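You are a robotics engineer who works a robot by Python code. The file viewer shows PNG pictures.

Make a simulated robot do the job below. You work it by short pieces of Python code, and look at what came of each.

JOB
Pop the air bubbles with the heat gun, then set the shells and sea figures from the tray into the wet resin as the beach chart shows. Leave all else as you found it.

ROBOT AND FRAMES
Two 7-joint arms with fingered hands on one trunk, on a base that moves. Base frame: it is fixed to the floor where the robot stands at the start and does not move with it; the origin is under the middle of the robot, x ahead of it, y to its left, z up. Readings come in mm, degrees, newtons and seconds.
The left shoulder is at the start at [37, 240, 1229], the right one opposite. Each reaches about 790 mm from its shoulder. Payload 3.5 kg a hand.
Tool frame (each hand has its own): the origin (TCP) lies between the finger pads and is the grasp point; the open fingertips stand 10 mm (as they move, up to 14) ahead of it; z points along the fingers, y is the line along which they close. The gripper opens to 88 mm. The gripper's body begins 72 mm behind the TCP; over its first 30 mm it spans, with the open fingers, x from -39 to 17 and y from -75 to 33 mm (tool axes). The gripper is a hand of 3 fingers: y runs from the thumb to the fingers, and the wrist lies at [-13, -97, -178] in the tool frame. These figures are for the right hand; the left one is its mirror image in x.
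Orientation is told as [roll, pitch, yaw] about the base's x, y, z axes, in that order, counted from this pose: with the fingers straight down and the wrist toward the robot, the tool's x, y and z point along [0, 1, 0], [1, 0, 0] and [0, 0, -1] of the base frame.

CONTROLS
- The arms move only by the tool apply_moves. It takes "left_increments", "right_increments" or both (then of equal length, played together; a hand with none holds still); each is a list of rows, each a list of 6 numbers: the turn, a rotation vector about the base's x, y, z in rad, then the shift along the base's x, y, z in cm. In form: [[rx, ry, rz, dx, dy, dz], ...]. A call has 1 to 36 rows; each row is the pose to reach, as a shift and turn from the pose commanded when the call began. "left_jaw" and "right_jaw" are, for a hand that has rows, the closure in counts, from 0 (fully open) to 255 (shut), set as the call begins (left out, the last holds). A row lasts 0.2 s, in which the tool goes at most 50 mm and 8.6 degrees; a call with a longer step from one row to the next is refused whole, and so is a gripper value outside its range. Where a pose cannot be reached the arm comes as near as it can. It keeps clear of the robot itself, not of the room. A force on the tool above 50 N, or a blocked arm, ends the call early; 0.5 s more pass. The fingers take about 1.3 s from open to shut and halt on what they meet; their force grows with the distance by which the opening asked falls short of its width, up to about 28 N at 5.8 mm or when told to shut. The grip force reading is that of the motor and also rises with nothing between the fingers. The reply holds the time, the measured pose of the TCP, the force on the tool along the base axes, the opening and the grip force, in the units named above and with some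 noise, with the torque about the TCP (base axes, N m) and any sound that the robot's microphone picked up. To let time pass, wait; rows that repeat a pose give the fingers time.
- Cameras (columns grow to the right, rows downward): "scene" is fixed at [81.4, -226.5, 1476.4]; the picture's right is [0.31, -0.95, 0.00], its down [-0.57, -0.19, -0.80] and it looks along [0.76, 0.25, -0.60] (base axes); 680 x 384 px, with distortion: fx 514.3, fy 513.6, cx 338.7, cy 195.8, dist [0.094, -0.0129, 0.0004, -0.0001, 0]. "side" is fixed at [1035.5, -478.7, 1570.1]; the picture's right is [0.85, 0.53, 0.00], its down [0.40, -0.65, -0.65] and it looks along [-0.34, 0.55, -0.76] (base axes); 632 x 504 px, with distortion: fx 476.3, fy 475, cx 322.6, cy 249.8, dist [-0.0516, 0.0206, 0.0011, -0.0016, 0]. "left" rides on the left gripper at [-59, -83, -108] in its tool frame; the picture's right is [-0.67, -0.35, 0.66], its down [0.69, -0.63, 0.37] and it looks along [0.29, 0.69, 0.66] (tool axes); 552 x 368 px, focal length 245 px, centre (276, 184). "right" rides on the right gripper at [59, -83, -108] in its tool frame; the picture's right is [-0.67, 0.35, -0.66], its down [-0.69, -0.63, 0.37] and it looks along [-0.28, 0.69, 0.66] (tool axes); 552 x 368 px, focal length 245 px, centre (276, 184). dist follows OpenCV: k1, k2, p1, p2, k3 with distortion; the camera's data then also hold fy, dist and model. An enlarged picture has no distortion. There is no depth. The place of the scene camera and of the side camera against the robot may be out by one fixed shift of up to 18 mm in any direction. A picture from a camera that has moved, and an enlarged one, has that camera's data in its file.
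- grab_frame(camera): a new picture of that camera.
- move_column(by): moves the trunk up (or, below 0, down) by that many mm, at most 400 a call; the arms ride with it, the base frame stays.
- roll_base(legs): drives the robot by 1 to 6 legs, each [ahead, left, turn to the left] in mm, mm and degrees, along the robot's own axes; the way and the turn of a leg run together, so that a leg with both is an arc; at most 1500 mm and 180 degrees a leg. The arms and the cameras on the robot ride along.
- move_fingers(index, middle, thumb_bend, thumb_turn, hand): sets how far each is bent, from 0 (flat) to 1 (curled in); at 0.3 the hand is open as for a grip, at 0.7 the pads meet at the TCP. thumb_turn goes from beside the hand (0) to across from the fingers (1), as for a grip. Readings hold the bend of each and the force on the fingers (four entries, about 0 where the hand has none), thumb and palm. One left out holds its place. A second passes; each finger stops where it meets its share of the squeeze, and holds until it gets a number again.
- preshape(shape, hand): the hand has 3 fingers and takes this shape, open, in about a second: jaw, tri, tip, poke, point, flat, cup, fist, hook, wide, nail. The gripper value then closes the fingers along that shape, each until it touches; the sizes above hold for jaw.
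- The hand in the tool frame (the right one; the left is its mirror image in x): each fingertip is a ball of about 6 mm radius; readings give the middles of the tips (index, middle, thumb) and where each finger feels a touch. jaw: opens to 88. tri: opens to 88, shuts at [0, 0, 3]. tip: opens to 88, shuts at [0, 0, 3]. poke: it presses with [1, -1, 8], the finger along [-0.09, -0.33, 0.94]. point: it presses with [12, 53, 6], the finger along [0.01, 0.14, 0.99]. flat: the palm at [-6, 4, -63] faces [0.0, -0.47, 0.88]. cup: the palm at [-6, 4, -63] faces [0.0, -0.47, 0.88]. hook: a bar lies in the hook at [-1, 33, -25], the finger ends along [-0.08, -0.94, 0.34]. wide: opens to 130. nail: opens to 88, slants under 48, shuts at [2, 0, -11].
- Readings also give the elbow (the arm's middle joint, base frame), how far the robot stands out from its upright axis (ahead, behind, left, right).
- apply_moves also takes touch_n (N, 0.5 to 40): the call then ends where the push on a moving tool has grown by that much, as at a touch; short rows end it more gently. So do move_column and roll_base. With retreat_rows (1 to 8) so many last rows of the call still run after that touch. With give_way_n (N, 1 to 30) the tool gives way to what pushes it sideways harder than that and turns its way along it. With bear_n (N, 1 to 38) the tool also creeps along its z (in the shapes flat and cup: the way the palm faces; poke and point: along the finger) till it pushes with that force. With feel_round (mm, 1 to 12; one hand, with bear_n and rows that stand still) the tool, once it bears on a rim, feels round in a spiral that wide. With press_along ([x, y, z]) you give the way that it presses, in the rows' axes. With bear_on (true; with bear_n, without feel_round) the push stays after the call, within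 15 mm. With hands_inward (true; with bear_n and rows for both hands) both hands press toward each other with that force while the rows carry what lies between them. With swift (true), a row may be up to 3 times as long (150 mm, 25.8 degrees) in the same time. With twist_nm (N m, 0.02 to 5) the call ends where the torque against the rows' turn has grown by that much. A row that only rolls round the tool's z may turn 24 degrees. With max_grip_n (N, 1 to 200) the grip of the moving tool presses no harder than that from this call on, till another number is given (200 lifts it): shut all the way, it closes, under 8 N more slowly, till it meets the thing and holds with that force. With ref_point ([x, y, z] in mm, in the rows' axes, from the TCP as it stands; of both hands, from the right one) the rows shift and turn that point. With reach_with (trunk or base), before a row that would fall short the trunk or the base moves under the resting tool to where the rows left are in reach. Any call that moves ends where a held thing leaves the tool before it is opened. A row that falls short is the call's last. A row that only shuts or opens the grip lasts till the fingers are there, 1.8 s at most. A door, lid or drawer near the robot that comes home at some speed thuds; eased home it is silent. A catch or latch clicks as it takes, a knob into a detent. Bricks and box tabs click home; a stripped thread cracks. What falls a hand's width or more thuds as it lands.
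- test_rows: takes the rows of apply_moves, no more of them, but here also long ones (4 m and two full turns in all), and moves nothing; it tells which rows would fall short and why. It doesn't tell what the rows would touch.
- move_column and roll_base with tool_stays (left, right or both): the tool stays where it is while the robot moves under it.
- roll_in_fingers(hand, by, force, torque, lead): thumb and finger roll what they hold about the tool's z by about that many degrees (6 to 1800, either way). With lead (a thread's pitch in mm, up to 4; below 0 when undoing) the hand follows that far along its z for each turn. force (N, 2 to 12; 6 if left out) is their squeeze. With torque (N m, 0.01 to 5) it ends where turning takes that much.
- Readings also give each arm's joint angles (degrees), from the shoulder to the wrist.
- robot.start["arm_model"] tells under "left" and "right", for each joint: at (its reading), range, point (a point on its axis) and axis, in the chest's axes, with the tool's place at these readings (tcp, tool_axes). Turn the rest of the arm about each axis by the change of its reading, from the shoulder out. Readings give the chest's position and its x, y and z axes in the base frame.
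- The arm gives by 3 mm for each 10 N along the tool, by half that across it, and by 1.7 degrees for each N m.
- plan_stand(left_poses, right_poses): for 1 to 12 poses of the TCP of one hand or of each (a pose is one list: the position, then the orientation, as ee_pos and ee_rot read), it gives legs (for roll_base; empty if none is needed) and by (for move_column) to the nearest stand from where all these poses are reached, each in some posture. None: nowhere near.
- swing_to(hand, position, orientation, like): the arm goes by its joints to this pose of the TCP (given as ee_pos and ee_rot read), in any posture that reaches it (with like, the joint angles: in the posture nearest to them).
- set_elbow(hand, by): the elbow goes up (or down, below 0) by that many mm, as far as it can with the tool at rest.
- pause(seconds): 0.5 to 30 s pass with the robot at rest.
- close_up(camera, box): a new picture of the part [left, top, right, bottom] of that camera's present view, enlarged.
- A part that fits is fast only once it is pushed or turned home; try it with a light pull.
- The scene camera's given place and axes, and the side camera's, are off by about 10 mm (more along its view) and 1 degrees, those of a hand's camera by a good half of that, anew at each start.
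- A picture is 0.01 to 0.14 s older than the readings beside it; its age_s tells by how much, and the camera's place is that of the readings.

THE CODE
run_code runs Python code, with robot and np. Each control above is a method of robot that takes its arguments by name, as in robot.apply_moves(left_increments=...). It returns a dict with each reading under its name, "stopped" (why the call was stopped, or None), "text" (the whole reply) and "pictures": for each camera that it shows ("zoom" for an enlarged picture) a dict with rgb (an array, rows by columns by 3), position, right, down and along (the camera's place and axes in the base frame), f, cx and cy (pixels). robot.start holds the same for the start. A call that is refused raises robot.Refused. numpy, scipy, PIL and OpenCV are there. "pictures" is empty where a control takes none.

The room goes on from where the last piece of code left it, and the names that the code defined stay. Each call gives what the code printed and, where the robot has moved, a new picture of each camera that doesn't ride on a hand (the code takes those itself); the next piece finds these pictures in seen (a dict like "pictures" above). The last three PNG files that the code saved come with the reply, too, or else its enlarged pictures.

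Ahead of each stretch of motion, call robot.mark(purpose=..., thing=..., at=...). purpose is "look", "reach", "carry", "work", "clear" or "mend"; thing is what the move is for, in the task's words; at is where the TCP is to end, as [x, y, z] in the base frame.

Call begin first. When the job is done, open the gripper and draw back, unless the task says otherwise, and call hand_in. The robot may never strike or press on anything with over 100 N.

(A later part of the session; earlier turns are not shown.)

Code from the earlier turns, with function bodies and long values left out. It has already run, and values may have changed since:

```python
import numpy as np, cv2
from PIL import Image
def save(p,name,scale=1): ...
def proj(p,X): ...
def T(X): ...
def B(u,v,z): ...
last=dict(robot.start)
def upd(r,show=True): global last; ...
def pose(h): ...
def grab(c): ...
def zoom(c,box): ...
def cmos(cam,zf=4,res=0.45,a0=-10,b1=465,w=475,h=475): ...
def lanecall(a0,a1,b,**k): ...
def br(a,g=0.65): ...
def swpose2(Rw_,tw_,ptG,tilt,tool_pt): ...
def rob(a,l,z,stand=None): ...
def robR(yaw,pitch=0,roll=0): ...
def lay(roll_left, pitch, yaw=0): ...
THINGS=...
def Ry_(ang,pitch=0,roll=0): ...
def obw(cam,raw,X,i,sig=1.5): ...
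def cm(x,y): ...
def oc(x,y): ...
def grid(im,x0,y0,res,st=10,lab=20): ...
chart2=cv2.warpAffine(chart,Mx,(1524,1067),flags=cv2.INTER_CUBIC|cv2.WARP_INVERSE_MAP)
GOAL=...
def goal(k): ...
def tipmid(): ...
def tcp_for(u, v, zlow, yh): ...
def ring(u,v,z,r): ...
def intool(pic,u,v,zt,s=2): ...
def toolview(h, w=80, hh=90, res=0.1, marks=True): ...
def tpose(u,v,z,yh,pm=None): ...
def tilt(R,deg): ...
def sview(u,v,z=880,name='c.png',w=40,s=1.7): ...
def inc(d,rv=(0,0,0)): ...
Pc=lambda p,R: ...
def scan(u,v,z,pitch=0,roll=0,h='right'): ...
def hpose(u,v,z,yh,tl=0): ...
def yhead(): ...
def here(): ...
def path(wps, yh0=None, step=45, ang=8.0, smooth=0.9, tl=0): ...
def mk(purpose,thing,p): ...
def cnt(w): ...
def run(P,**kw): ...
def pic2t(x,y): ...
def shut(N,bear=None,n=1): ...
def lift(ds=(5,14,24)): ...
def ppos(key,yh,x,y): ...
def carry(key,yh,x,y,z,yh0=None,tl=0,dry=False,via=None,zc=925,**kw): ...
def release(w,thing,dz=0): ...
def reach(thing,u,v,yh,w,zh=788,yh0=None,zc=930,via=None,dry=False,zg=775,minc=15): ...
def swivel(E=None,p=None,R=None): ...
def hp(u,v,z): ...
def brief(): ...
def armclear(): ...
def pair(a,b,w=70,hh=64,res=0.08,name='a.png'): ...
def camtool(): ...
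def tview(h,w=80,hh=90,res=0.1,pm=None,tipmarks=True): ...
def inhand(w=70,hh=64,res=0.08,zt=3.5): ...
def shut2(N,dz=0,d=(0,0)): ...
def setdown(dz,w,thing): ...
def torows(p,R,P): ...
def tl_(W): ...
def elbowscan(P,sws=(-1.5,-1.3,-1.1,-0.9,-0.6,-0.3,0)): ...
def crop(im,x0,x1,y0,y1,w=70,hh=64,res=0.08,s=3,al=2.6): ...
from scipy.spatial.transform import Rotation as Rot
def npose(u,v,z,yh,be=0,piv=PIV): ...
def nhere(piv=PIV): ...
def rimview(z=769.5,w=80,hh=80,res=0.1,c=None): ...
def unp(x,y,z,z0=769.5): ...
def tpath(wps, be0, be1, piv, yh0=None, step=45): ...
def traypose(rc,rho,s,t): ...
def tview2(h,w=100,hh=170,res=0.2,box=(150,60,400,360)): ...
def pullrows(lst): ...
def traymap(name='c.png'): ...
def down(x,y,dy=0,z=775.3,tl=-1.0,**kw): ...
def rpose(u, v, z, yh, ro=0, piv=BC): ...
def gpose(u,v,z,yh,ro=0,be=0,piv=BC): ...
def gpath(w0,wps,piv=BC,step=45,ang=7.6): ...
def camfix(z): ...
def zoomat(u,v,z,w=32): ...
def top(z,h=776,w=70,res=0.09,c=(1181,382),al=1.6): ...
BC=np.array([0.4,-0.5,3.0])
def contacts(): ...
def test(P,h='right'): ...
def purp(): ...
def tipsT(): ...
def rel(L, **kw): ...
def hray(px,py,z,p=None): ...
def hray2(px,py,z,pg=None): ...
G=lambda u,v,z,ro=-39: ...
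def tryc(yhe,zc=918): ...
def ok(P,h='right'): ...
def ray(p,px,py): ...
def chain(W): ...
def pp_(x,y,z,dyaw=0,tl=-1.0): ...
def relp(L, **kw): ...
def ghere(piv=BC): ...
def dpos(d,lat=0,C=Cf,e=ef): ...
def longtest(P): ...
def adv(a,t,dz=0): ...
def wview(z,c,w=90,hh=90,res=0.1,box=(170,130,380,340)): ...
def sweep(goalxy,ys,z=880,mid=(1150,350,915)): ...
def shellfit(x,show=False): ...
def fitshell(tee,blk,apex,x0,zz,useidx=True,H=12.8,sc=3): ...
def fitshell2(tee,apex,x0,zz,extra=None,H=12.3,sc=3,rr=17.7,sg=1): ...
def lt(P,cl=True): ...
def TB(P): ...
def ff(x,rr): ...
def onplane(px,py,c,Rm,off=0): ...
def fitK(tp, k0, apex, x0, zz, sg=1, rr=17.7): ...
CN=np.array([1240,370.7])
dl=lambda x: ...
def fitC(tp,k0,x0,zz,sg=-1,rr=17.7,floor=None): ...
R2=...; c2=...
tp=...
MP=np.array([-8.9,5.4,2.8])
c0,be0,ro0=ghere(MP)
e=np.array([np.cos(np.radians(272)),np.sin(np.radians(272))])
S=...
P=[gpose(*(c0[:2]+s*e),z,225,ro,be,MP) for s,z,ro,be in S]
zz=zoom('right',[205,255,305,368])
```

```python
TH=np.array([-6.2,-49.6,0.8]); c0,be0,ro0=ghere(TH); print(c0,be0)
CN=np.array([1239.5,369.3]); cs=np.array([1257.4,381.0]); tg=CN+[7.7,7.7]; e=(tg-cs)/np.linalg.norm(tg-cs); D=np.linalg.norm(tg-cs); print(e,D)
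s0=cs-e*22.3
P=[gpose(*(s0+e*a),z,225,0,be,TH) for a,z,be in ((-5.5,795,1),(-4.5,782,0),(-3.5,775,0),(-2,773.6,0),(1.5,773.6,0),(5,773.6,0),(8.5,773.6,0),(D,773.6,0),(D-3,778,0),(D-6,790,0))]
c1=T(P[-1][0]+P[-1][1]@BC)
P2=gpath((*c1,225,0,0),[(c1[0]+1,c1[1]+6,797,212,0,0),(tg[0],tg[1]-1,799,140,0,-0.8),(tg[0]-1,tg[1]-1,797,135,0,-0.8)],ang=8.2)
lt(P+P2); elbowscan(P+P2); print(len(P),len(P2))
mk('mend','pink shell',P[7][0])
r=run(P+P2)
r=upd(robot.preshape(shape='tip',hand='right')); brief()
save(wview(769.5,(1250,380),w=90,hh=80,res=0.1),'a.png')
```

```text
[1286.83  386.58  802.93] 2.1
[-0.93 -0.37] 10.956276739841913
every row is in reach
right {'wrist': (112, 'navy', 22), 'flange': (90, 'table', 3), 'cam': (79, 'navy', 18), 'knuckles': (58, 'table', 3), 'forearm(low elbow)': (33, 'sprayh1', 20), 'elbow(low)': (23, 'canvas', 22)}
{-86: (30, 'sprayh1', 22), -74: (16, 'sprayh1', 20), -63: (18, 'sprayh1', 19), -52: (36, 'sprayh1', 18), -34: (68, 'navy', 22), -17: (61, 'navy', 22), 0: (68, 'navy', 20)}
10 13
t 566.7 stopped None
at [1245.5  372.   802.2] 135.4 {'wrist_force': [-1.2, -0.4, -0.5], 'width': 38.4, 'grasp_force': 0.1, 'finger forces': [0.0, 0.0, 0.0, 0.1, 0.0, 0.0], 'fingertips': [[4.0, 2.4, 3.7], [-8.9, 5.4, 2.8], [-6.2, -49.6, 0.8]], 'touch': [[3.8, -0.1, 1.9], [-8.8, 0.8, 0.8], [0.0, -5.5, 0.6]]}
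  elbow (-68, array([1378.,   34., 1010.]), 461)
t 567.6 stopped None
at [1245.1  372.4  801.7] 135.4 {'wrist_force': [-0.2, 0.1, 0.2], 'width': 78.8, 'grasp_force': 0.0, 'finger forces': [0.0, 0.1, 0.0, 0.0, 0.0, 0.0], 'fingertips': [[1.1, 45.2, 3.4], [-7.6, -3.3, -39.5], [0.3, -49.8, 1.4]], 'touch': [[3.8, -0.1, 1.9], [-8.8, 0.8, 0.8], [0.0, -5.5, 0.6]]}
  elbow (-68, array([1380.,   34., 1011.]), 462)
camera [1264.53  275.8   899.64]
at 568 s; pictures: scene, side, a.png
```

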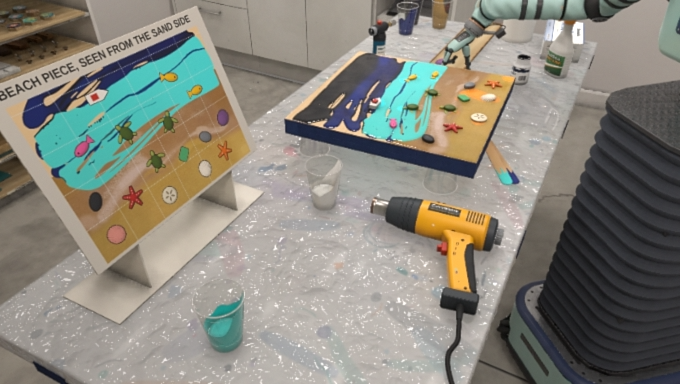

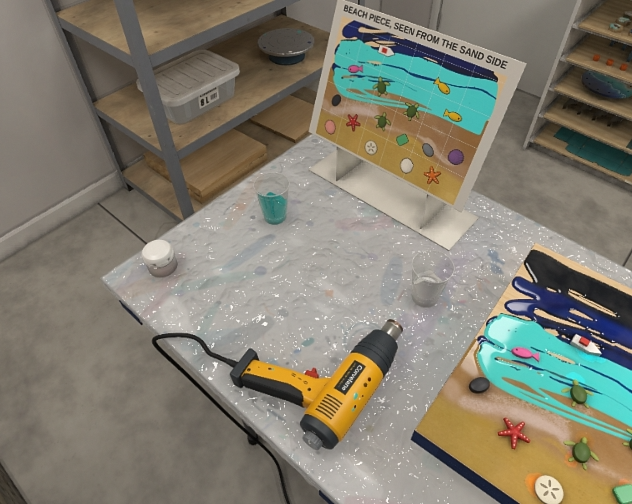

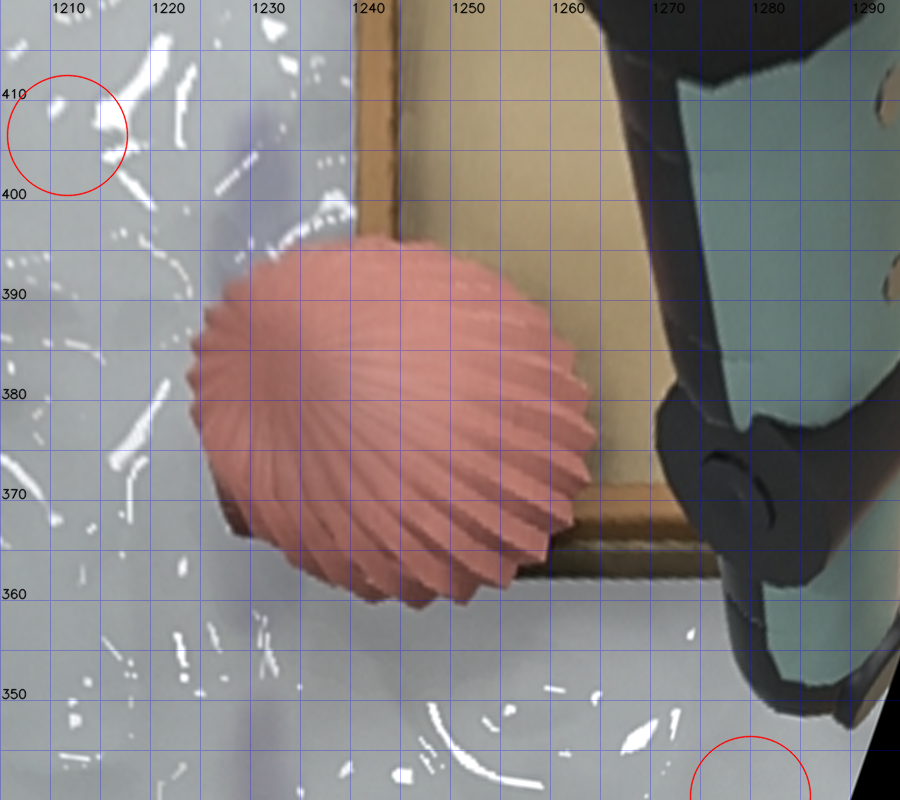

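```python
print([k for k in last if 'leant' in k], armclear())
zz=zoom('right',[215,215,305,285]); save(zz,'b.png',2)
```

```text
['the right wrist leant on something, up to 14 N', 'the left upper arm leant on something, up to 10 N'] {'sprayh1': 17, 'sprayh2': 40}
at 568 s; pictures: b.png
```

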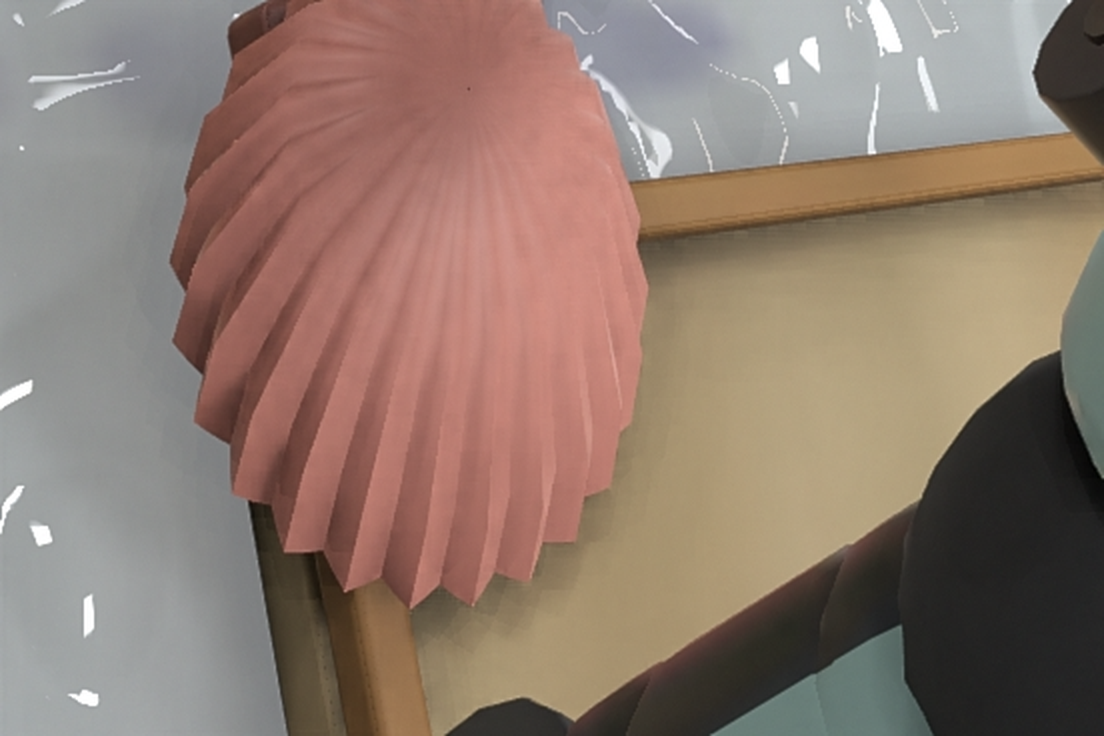

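```python
tp=np.array([(184,188),(169,262),(172,340),(194,420),(232,492),(284,552),(346,592),(411,609),(474,606),(530,582),(576,541),(610,488)],float)/2
for k0 in (-4,-3,-2):
    cK,RK=fitK(tp,k0,np.array([468,88])/2,(np.array([1247,377,769.5]),Rot.from_euler('z',12,degrees=True).as_matrix()),zz,1)
    print('  head',np.degrees(np.arctan2(RK[1,0],RK[0,0])).round(1))
for z_ in (769.5,):
  print([hray(x/2,y/2,z_,zz).round(1) for x,y in [(640,181),(1050,134),(645,236),(1090,181),(412,615),(430,730),(356,600),(376,730)]])
```

```text
c [1247.3  377.2  768.7] fan dir [ 1.   -0.02  0.03] dome dir [-0.03  0.    1.  ] rest [11.5  9.5] rms 0.95
  head -1.2
c [1247.3  377.   769.1] fan dir [0.97 0.24 0.01] dome dir [-0.02  0.    1.  ] rest [11.  12.4] rms 0.32
  head 13.9
c [1247.3  376.5  769.7] fan dir [0.87 0.49 0.01] dome dir [-0.01  0.01  1.  ] rest [11.2 15.3] rms 0.98
  head 29.1
[array([1240.8,  397.5,  769.5]), array([1240.7,  442.8,  769.5]), array([1244.6,  396.8,  769.5]), array([1244.8,  446.2,  769.5]), array([1264.6,  372.1,  769.5]), array([1271. ,  371.8,  769.5]), array([1263.1,  368.4,  769.5]), array([1270.2,  368.1,  769.5])]
at 568 s; pictures: none, as the robot has not moved
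```

```python
yp=128; a=np.radians(yp+90); pc=cK[:2]+2.0*np.array([np.cos(a),np.sin(a)]); print(pc)
Pp=[gpose(*pc,770.1,yp,0,-0.8)]
elbowscan(Pp,sws=(-1.5,-1.3,-1.19,-1.0,-0.8,-0.6,-0.3))
```

```text
[1245.73  375.31]
{-86: (24, 'sprayh1', 0), -74: (20, 'sprayh1', 0), -68: (25, 'sprayh1', 0), -57: (43, 'sprayh1', 0), -46: (62, 'navy', 0), -34: (54, 'navy', 0), -17: (51, 'navy', 0)}
at 568 s; pictures: none, as the robot has not moved
```

```python
m=cmos('scene'); Image.fromarray(m).save('a.png')
m2=cmos('side'); Image.fromarray(m2).save('b.png')
print(type(chart2), np.array(chart2).shape); Image.fromarray(np.array(chart2)).save('c.png'); print(GOAL)
```

```text
<class 'numpy.ndarray'> (1067, 1524, 3)
{'dollar': (187.8, 36.2, 36), 'rstar': (112.2, 78.8, 4.4), 'ostar': (378, 41.9, -26), 'pink': (43.8, 37.1, 112), 'white': (302.7, 36.2, 90), 'purple': (416.7, 112.4, 40), 'bpeb': (43.2, 113.6, 62), 'gpeb': (342.9, 98.3, -30), 'glass': (268.2, 93.2, 47), 'T3': (198, 113.3, 90), 'T1': (168.6, 193.7, 121), 'T2': (267.9, 168.5, 63), 'Y1': (328.5, 248.6, -21), 'Y2': (378.6, 198.5, 0), 'pfish': (73.5, 208.7, 200), 'boat': (147.6, 278.6, 0)}
at 568 s; pictures: a.png, b.png, c.png
```

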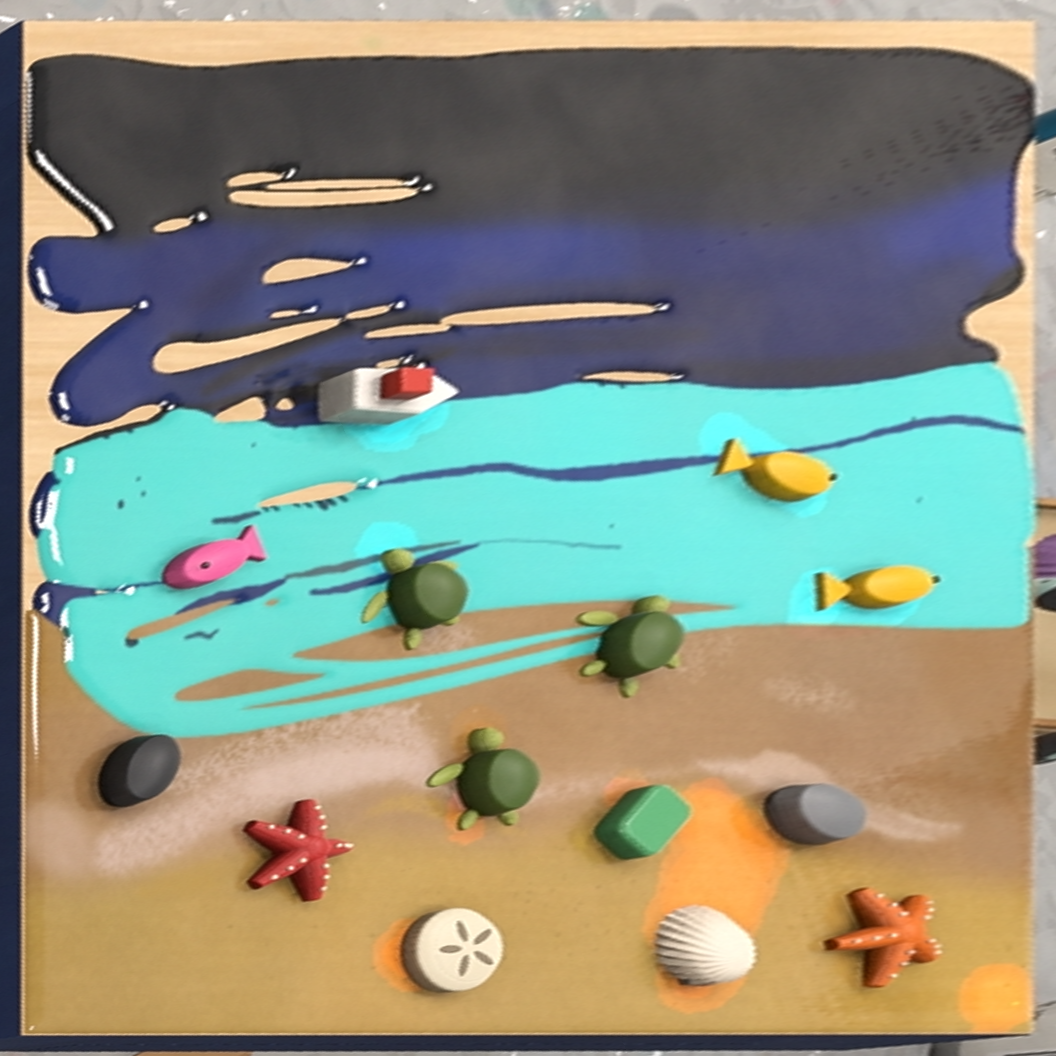

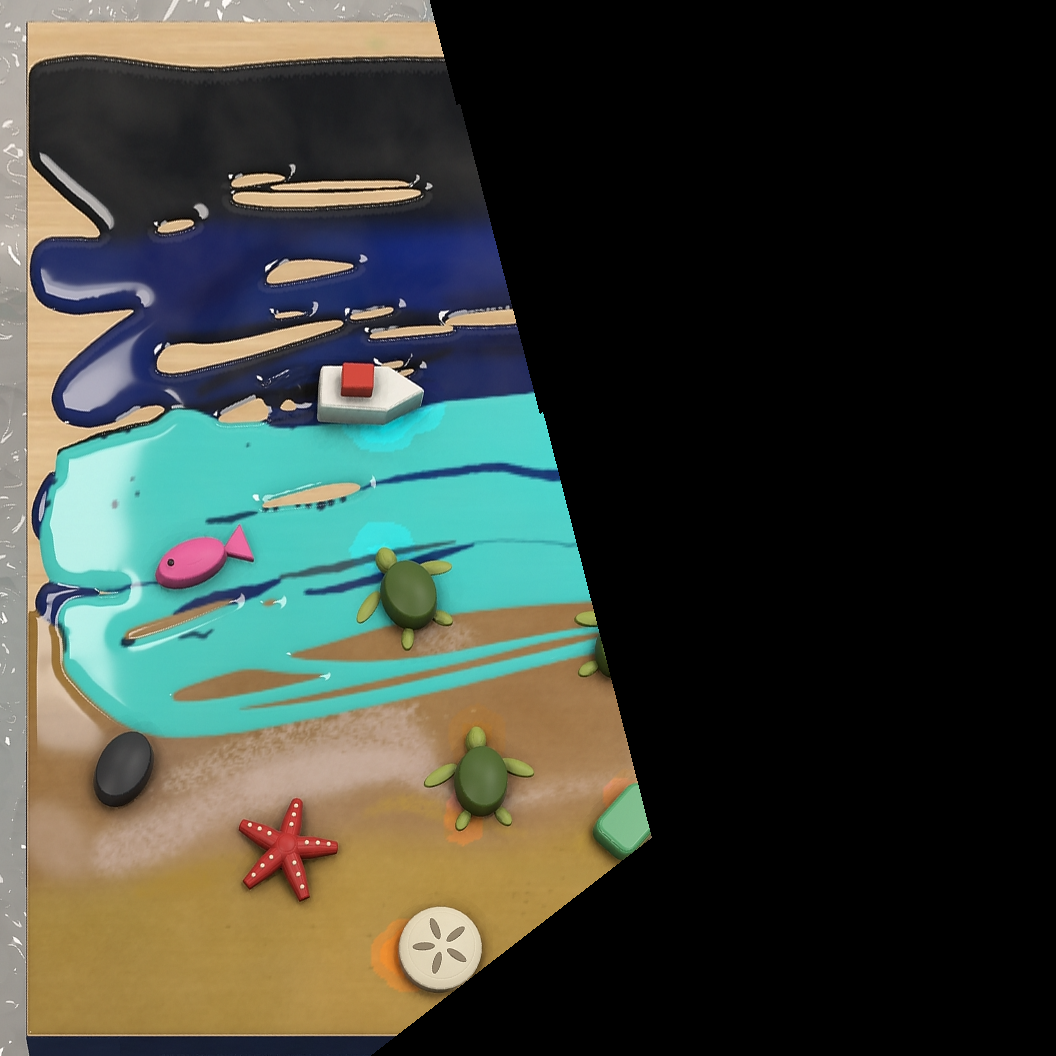

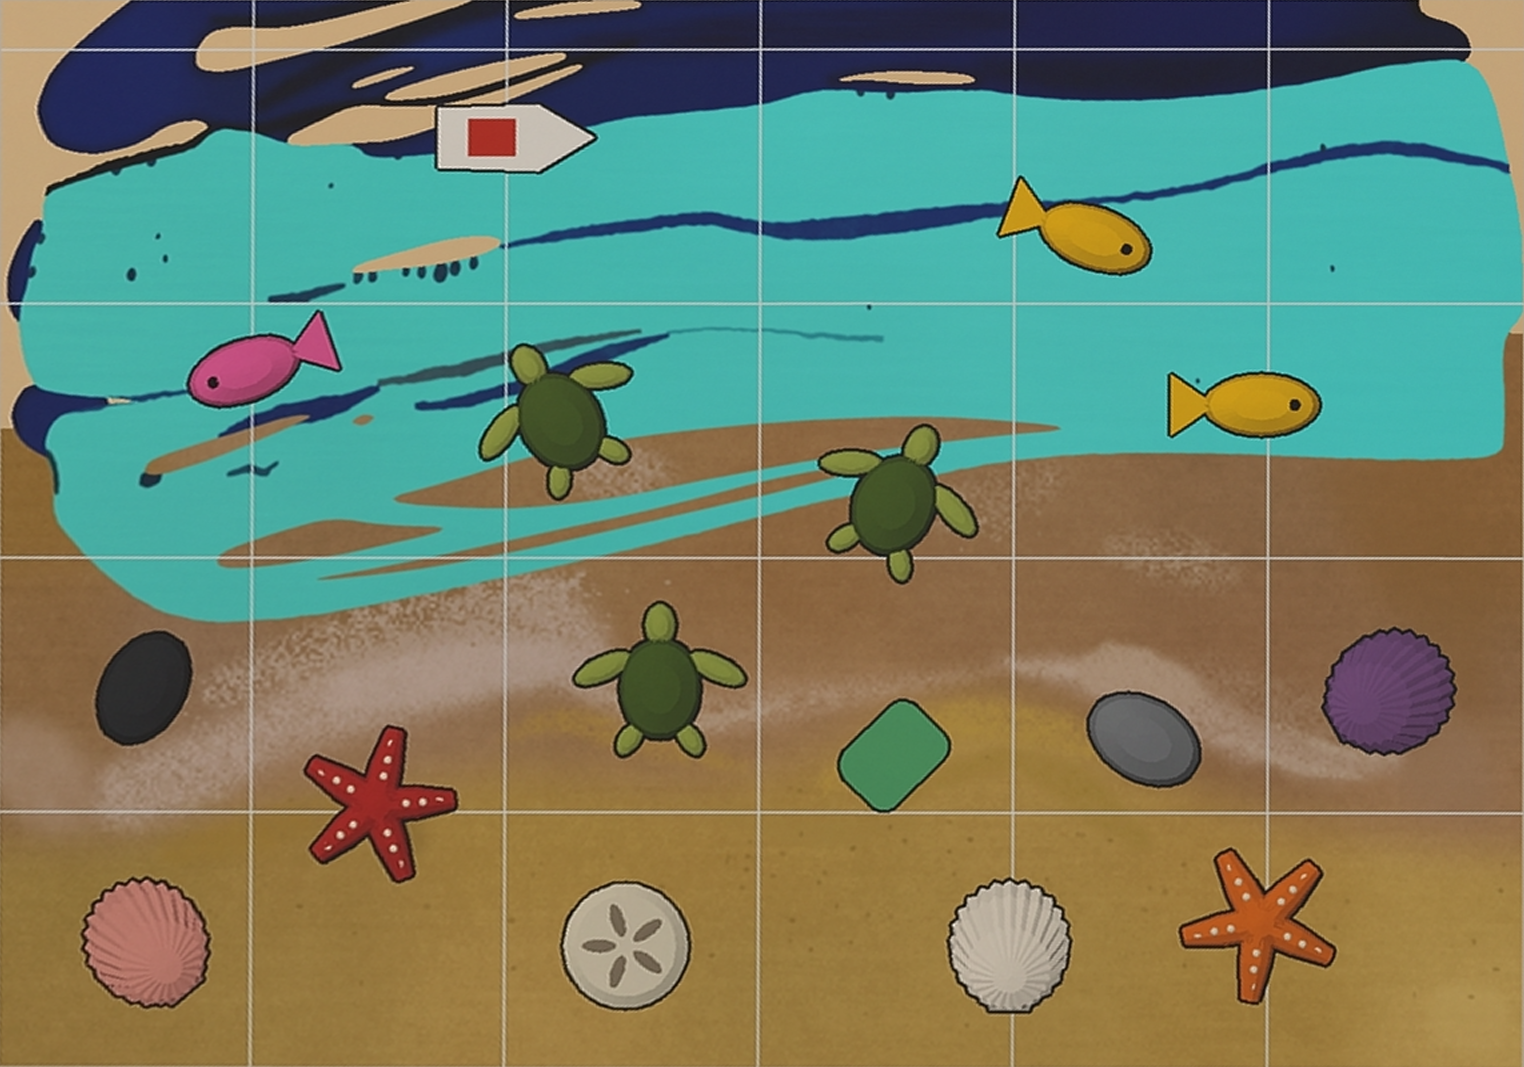

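```python
c0,be0,ro0=ghere(BC); print(c0,be0)
mk('reach','pink shell',Pp[0][0])
P=[gpose(*(c0[:2]+(pc-c0[:2])*f),z,135.4+(yp-135.4)*f,0,-0.8,BC) for f,z in ((0.4,795),(0.9,787),(1,779),(1,773),(1,770.8),(1,770.2))]
r=run(P,right_jaw=cnt(48)); print(tipsT(),ghere(BC),armclear())
save(wview(769.5,(1247,377),w=80,hh=80,res=0.1),'a.png')
zz=zoom('right',[225,175,335,265]); save(zz,'b.png',2)
```

```text
[1244.82  374.91  798.7 ] -0.8
t 569.3 stopped None
at [1246.7  373.   773.5] 127.8 {'wrist_force': [-0.2, -0.2, -1.0], 'width': 46.8, 'grasp_force': 0.0, 'finger forces': [0.0, 0.1, 0.0, 0.1, 0.0, 0.0], 'fingertips': [[0.2, 29.6, 3.0], [-6.0, -2.6, -40.5], [0.5, -31.6, 1.8]], 'touch': [[3.8, -0.1, 1.9], [-8.8, 0.8, 0.8], [0.0, -5.5, 0.6]]}
  elbow (-66, array([1371.,   25.,  992.]), 465)
[array([1228.5,  399.4,  770.8]), array([1253.5,  377.5,  813.9]), array([1265.8,  350.8,  771.4])] (array([1246.78,  375.47,  770.5 ]), np.float64(-0.6), np.float64(0.19998903382856628)) {'sprayh1': 23, 'sprayh2': 47}
camera [1253.34  274.23  871.55]
at 569 s; pictures: scene, side, a.png, b.png
```

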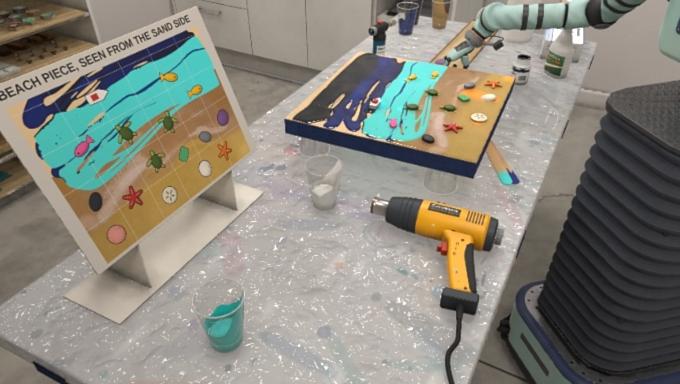

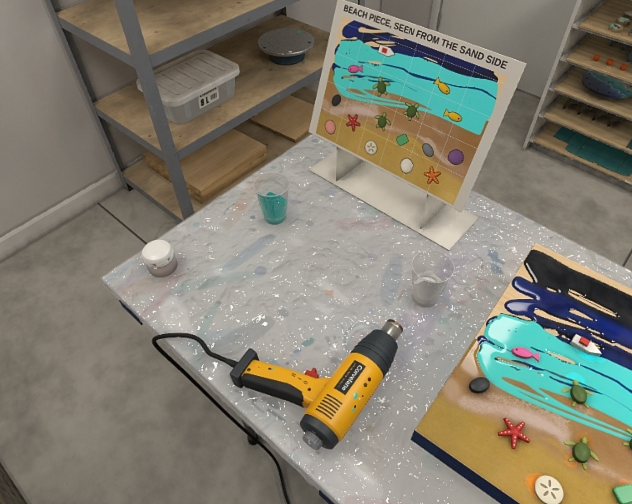

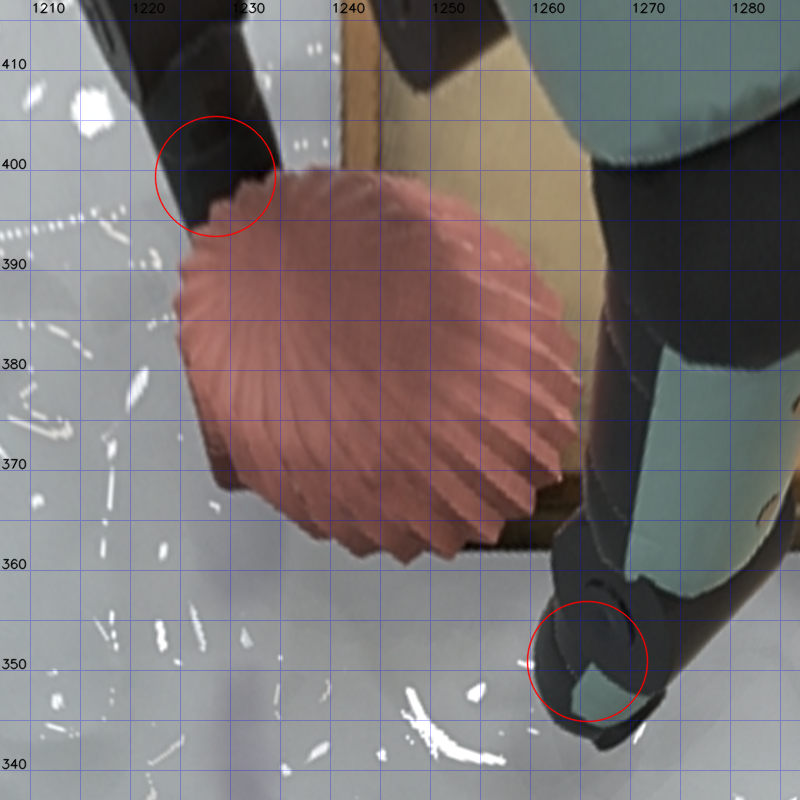

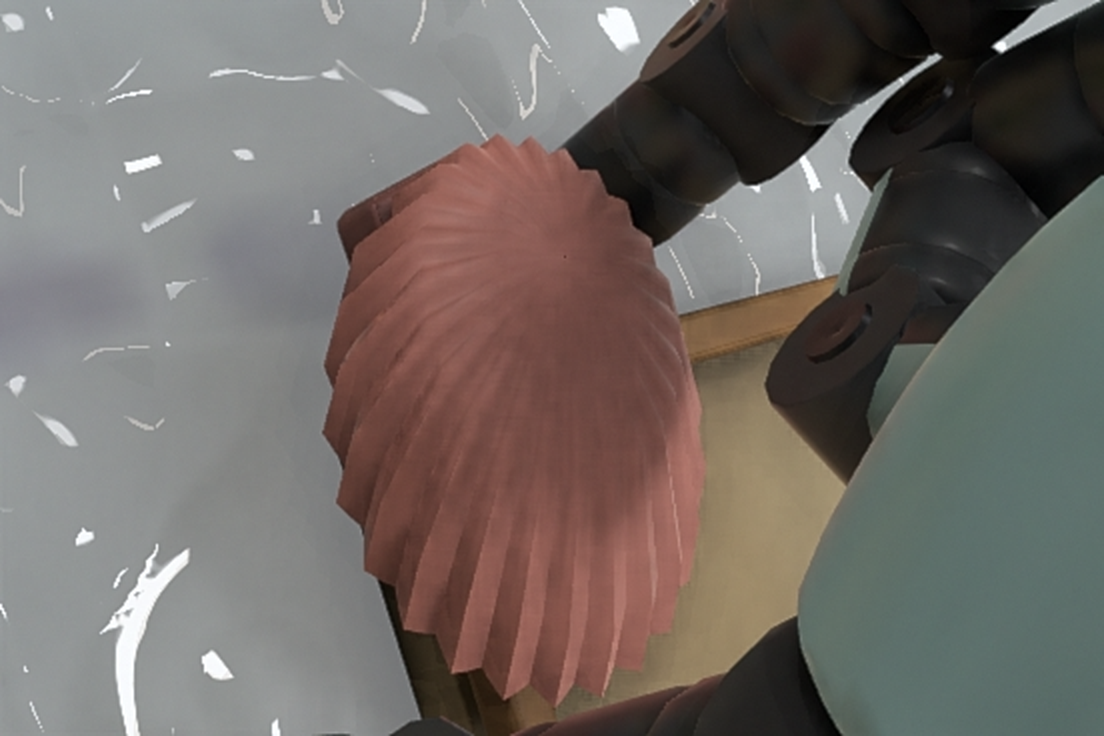

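```python
tp=np.array([(324,366),(321,431),(336,502),(364,570),(404,629),(452,672),(505,700),(556,708),(603,697),(642,669),(670,632),(690,584)],float)/2
c3,R3=fitK(tp,-3,np.array([565,256])/2,(cK,RK),zz,1); print('head',np.degrees(np.arctan2(R3[1,0],R3[0,0])))
p_,R_=pose('right'); print('centre in tool',R_.T@(TB(c3[None])[0]-p_), last['right_fingertips'])
```

```text
c [1248.   377.6  770.3] fan dir [0.97 0.24 0.01] dome dir [-0.01  0.    1.  ] rest [11.  12.4] rms 0.44
head 13.934755996330852
centre in tool [-1.86  0.49  3.21] [[0.2, 29.6, 3.0], [-6.0, -2.6, -40.5], [0.5, -31.6, 1.8]]
at 569 s; pictures: none, as the robot has not moved
```

```python
r=relp([(0,1.2,-0.5)]*3,right_jaw=255,max_grip_n=1.3); contacts(); print(tipsT())
a0=inhand(zt=3)
zz=zoom('right',[225,175,335,265]); save(zz,'b.png',2)
```

```text
at [1245.7  373.6  772.9] 127.8 {'wrist_force': [0.4, 0.2, 0.1], 'width': 31.9, 'grasp_force': 1.3, 'finger forces': [0.8, 0.1, 0.0, 0.0, 0.8, 0.0], 'fingertips': [[-0.2, 21.4, 3.9], [-6.0, -2.6, -40.5], [-0.3, -23.8, 2.6]], 'touch': [[0.2, 16.7, 3.2], None, [0.4, -19.2, 3.1]]}
  elbow (-67, array([1371.,   29.,  994.]), 465)
0 [ 0.4 -4.7 -0.7] world 2.6 -4.0 0.7
2 [0.7 4.6 0.5] world -3.4 3.2 -0.4
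[array([1232.8,  393.8,  769.2]), array([1252.5,  378.1,  813.3]), array([1260.6,  358.1,  770. ])]
at 570 s; pictures: scene, side, b.png
```

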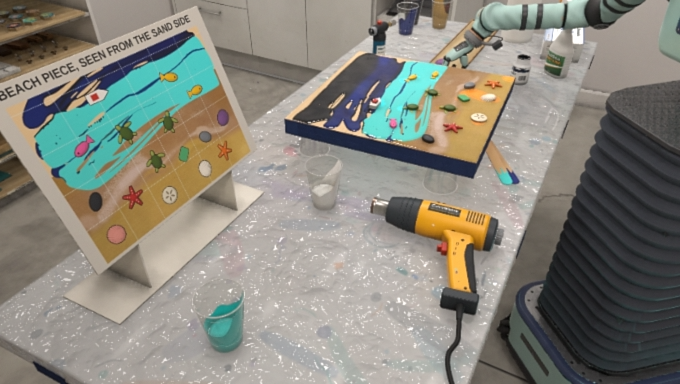

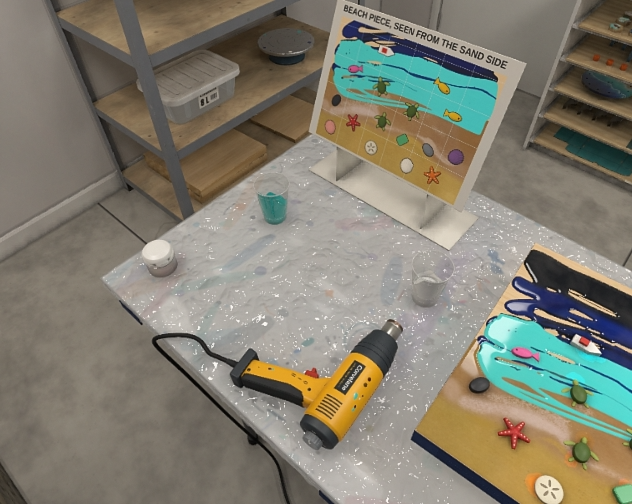

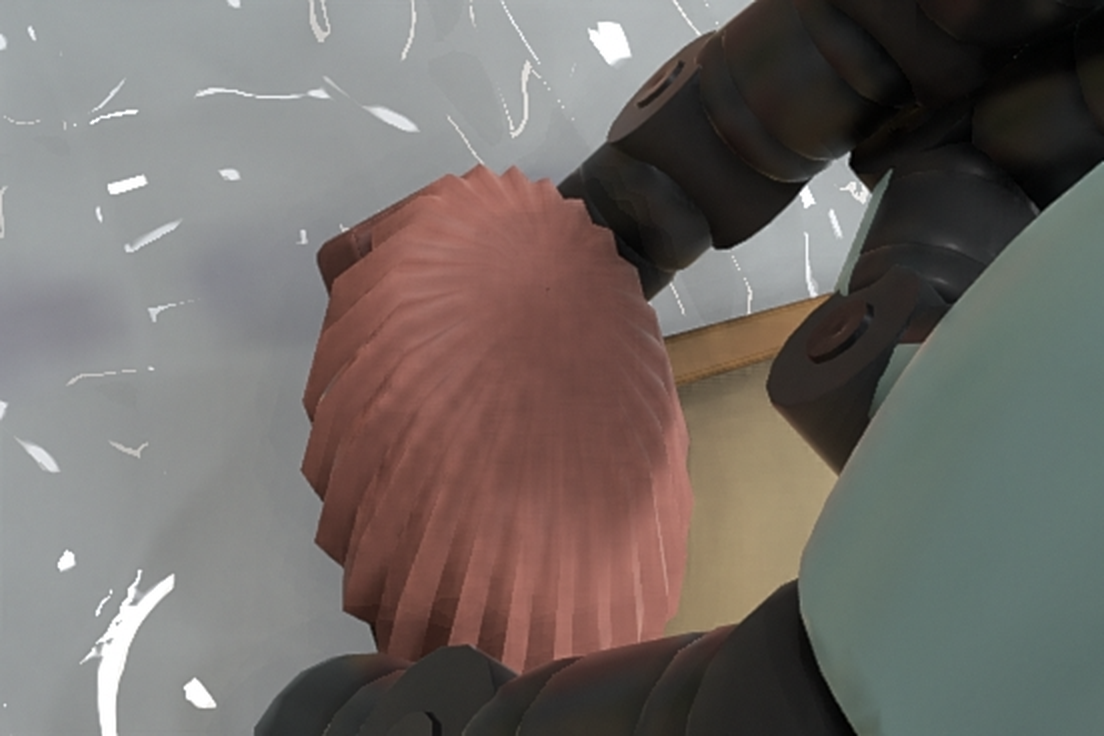

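```python
g=goal('pink'); mk('carry','pink shell',B(g[0],g[1],886))
r=lift((3,10,20)); contacts(); print(armclear())
a1=inhand(zt=3); pair(a0,a1)
zz=zoom('right',[225,175,335,265]); save(zz,'b.png',2)
```

```text
t 571.5 stopped None
at [1246.6  373.9  792.9] 127.8 {'wrist_force': [0.0, -0.3, 0.8], 'width': 31.5, 'grasp_force': 1.7, 'finger forces': [1.6, 0.1, 0.0, 0.1, 1.7, 0.0], 'fingertips': [[0.0, 21.1, 3.2], [-6.8, -3.5, -41.3], [-0.3, -23.8, 2.6]], 'touch': [[-0.1, 15.9, 2.2], None, [0.1, -18.8, 3.5]]}
  elbow (-67, array([1374.,   25., 1001.]), 455)
0 [-0.1 -5.2 -1. ] world 3.3 -4.1 0.9
2 [0.4 5.  0.9] world -3.4 3.7 -0.8
{'sprayh1': 22, 'sprayh2': 46}
at 571 s; pictures: scene, side, a.png, b.png
```

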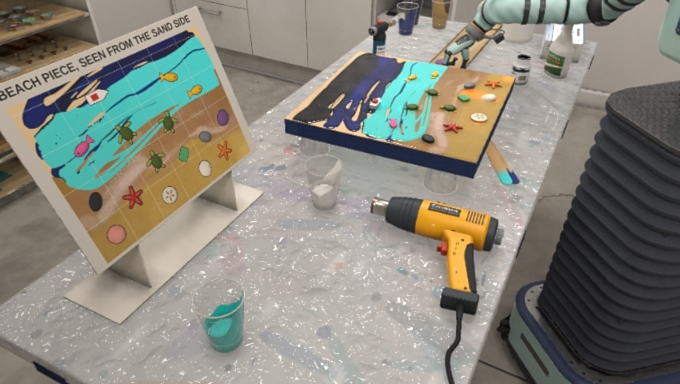

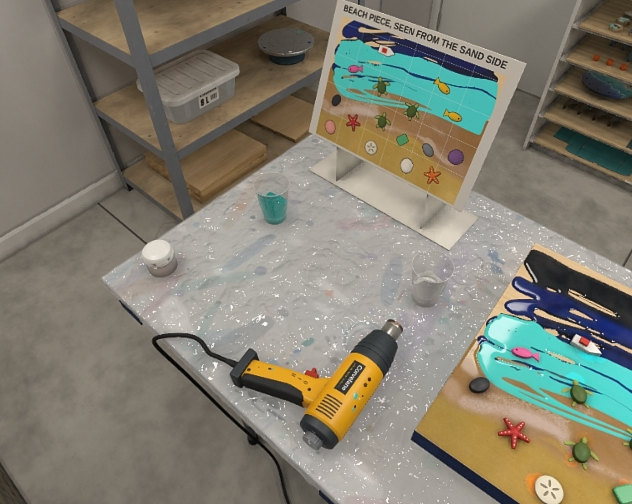

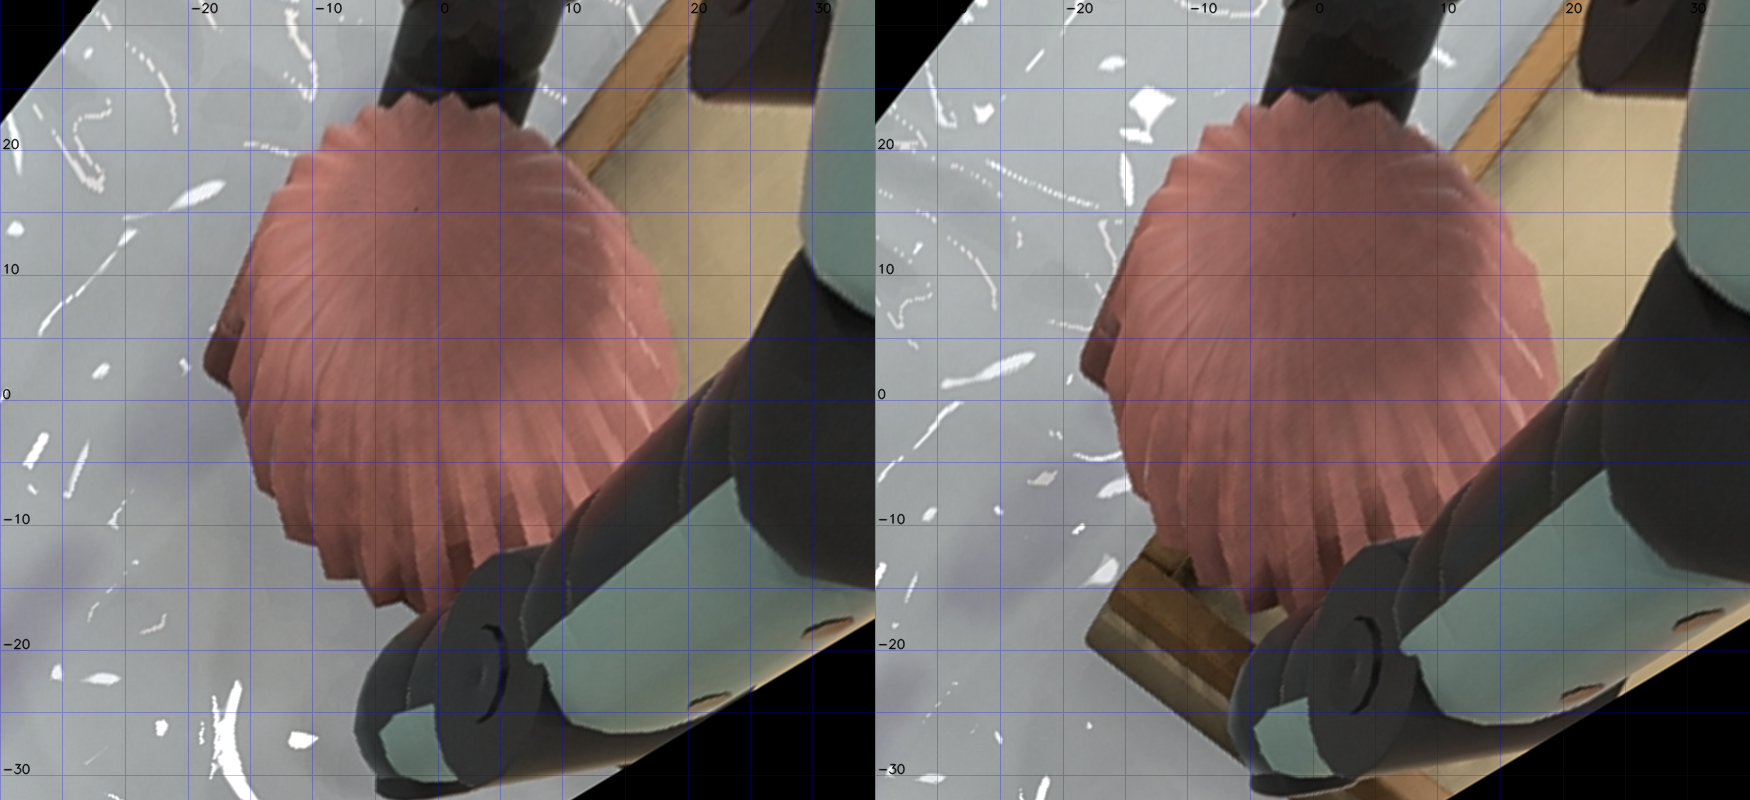

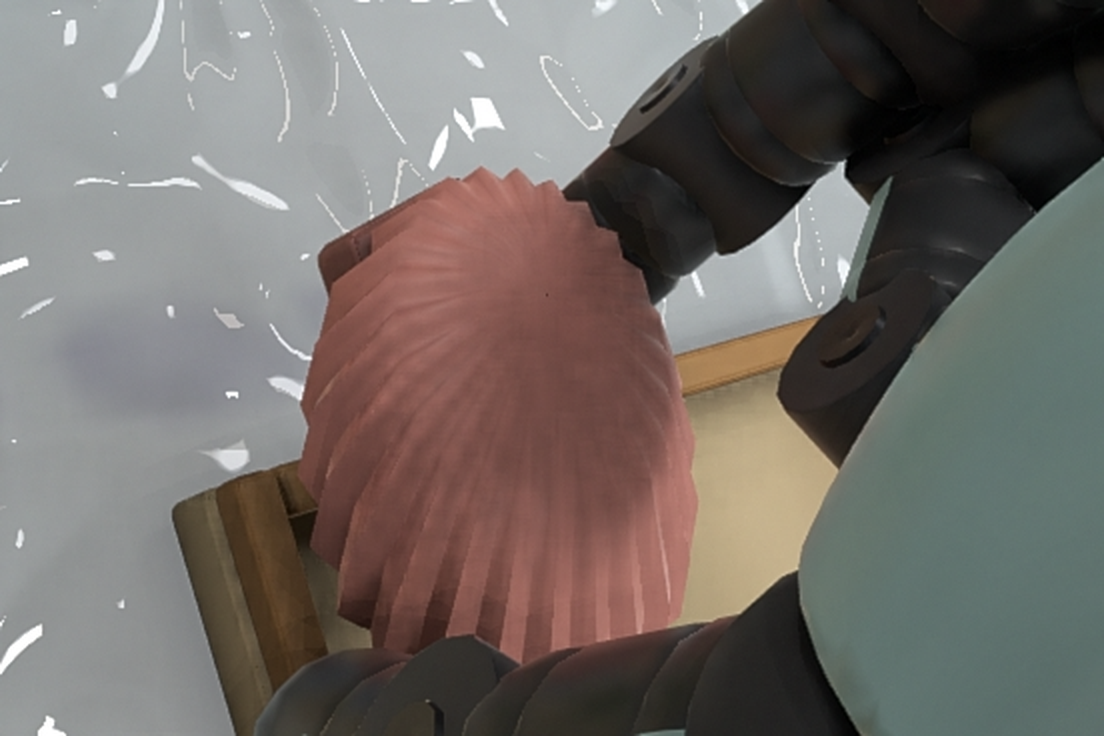

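```python
SC=np.array([-1.9,-0.9,3.0]); ysk=127.8-13.9
yg=g[2]+ysk; a=np.radians(yg+90); xh=np.array([np.cos(a),np.sin(a)])
RO=24
q=np.array(g[:2])+1.8*xh
c0,be0,ro0=ghere(SC); print(c0,be0,ro0,yg,q)
W=[(1238,368,850,131,0,-0.8),(1185,345,914,141,0,-0.8),(765,200,914,yg-5,RO-4,-0.8),(*q,903,yg,RO,-0.8)]
P=gpath((*c0,127.8,0,be0),W,piv=SC,step=47,ang=8.2)
Pe=[gpose(*q,z,yg,RO,-0.8,SC) for z in (894,890)]
print(len(P)); lt(P+Pe); elbowscan(P+Pe); print([swivel(last['right_elbow'],*x)[2] for x in P])
print(THINGS)
```

```text
[1248.69  377.44  789.88] -0.6 0.19998903382856628 229.95 [711.1  178.84]
17
every row is in reach
right {'wrist': (120, 'navy', 0), 'flange': (91, 'canvas', 18), 'cam': (78, 'canvas', 18), 'knuckles': (59, 'canvas', 18), 'forearm(low elbow)': (30, 'sprayh1', 4), 'elbow(low)': (18, 'sprayh1', 4)}
{-86: (36, 'sprayh1', 0), -74: (22, 'sprayh1', 0), -63: (17, 'sprayh1', 4), -52: (27, 'sprayh1', 3), -34: (28, 'canvas', 13), -17: (27, 'canvas', 13), 0: (52, 'canvas', 7)}
[443, 419, 397, 378, 361, 348, 338, 332, 329, 331, 338, 348, 363, 382, 401, 421, 427]
[('navy', 1348, 195, 30, 842), ('cup', 530, 435, 45, 855), ('roll', 1722, 297, 60, 1045), ('gloves', 1640, 110, 100, 850), ('spray', 1457, 110, 44, 885), ('sprayh1', 1448, 88, 18, 985), ('sprayh2', 1467, 118, 18, 985), ('sprayh3', 1488, 149, 16, 985), ('torch', 1254, 634, 38, 915), ('torchn', 1320, 620, 20, 905)]
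at 571 s; pictures: scene, side
```

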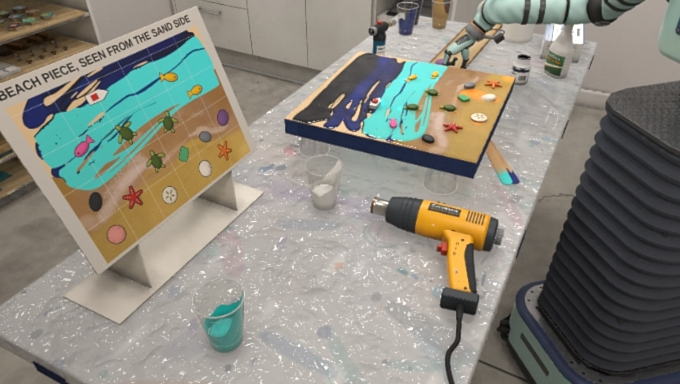

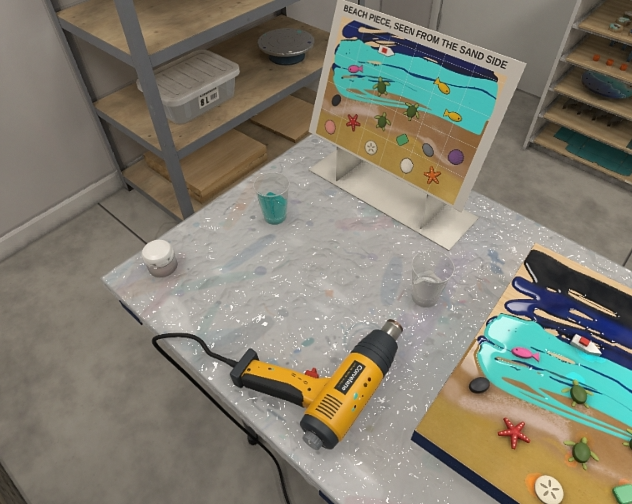

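```python
W=[(1240,380,860,134,0,-0.8),(1178,380,916,146,0,-0.8),(765,203,914,yg-5,RO-4,-0.8),(*q,903,yg,RO,-0.8)]
P=gpath((*c0,127.8,0,be0),W,piv=SC,step=47,ang=8.2); elbowscan(P)
P1=gpath((*c0,127.8,0,be0),W[:2],piv=SC,step=47,ang=8.2); print(len(P1)); elbowscan(P1)
r=run(P1,max_grip_n=1.0); contacts(); print(armclear())
a2=inhand(zt=3); pair(a1,a2)
```

```text
{-86: (37, 'sprayh1', 0), -74: (21, 'sprayh1', 0), -63: (17, 'sprayh1', 2), -52: (24, 'sprayh1', 2), -34: (29, 'canvas', 12), -17: (26, 'canvas', 12), 0: (39, 'canvas', 5)}
5
{-86: (36, 'sprayh1', 0), -74: (21, 'sprayh1', 0), -63: (17, 'sprayh1', 2), -52: (24, 'sprayh1', 3), -34: (66, 'sprayh1', 3), -17: (69, 'navy', 0), 0: (53, 'canvas', 4)}
t 572.8 stopped None
at [1175.2  374.7  918.4] 146.2 {'wrist_force': [0.2, -0.3, -0.4], 'width': 31.5, 'grasp_force': 0.9, 'finger forces': [1.4, 0.0, 0.0, 0.0, 1.5, 0.1], 'fingertips': [[0.0, 21.1, 3.2], [-6.8, -3.5, -41.3], [-0.3, -23.8, 2.6]], 'touch': [[0.6, 15.4, 1.4], None, [0.4, -18.5, 2.5]]}
  elbow (-72, array([1391.,   77., 1071.]), 416)
0 [ 0.6 -5.7 -1.8] world 4.4 -3.7 1.7
2 [ 0.7  5.3 -0.1] world -4.8 2.4 0.2
{'sprayh1': 49, 'sprayh2': 64}
at 573 s; pictures: scene, side, a.png
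```

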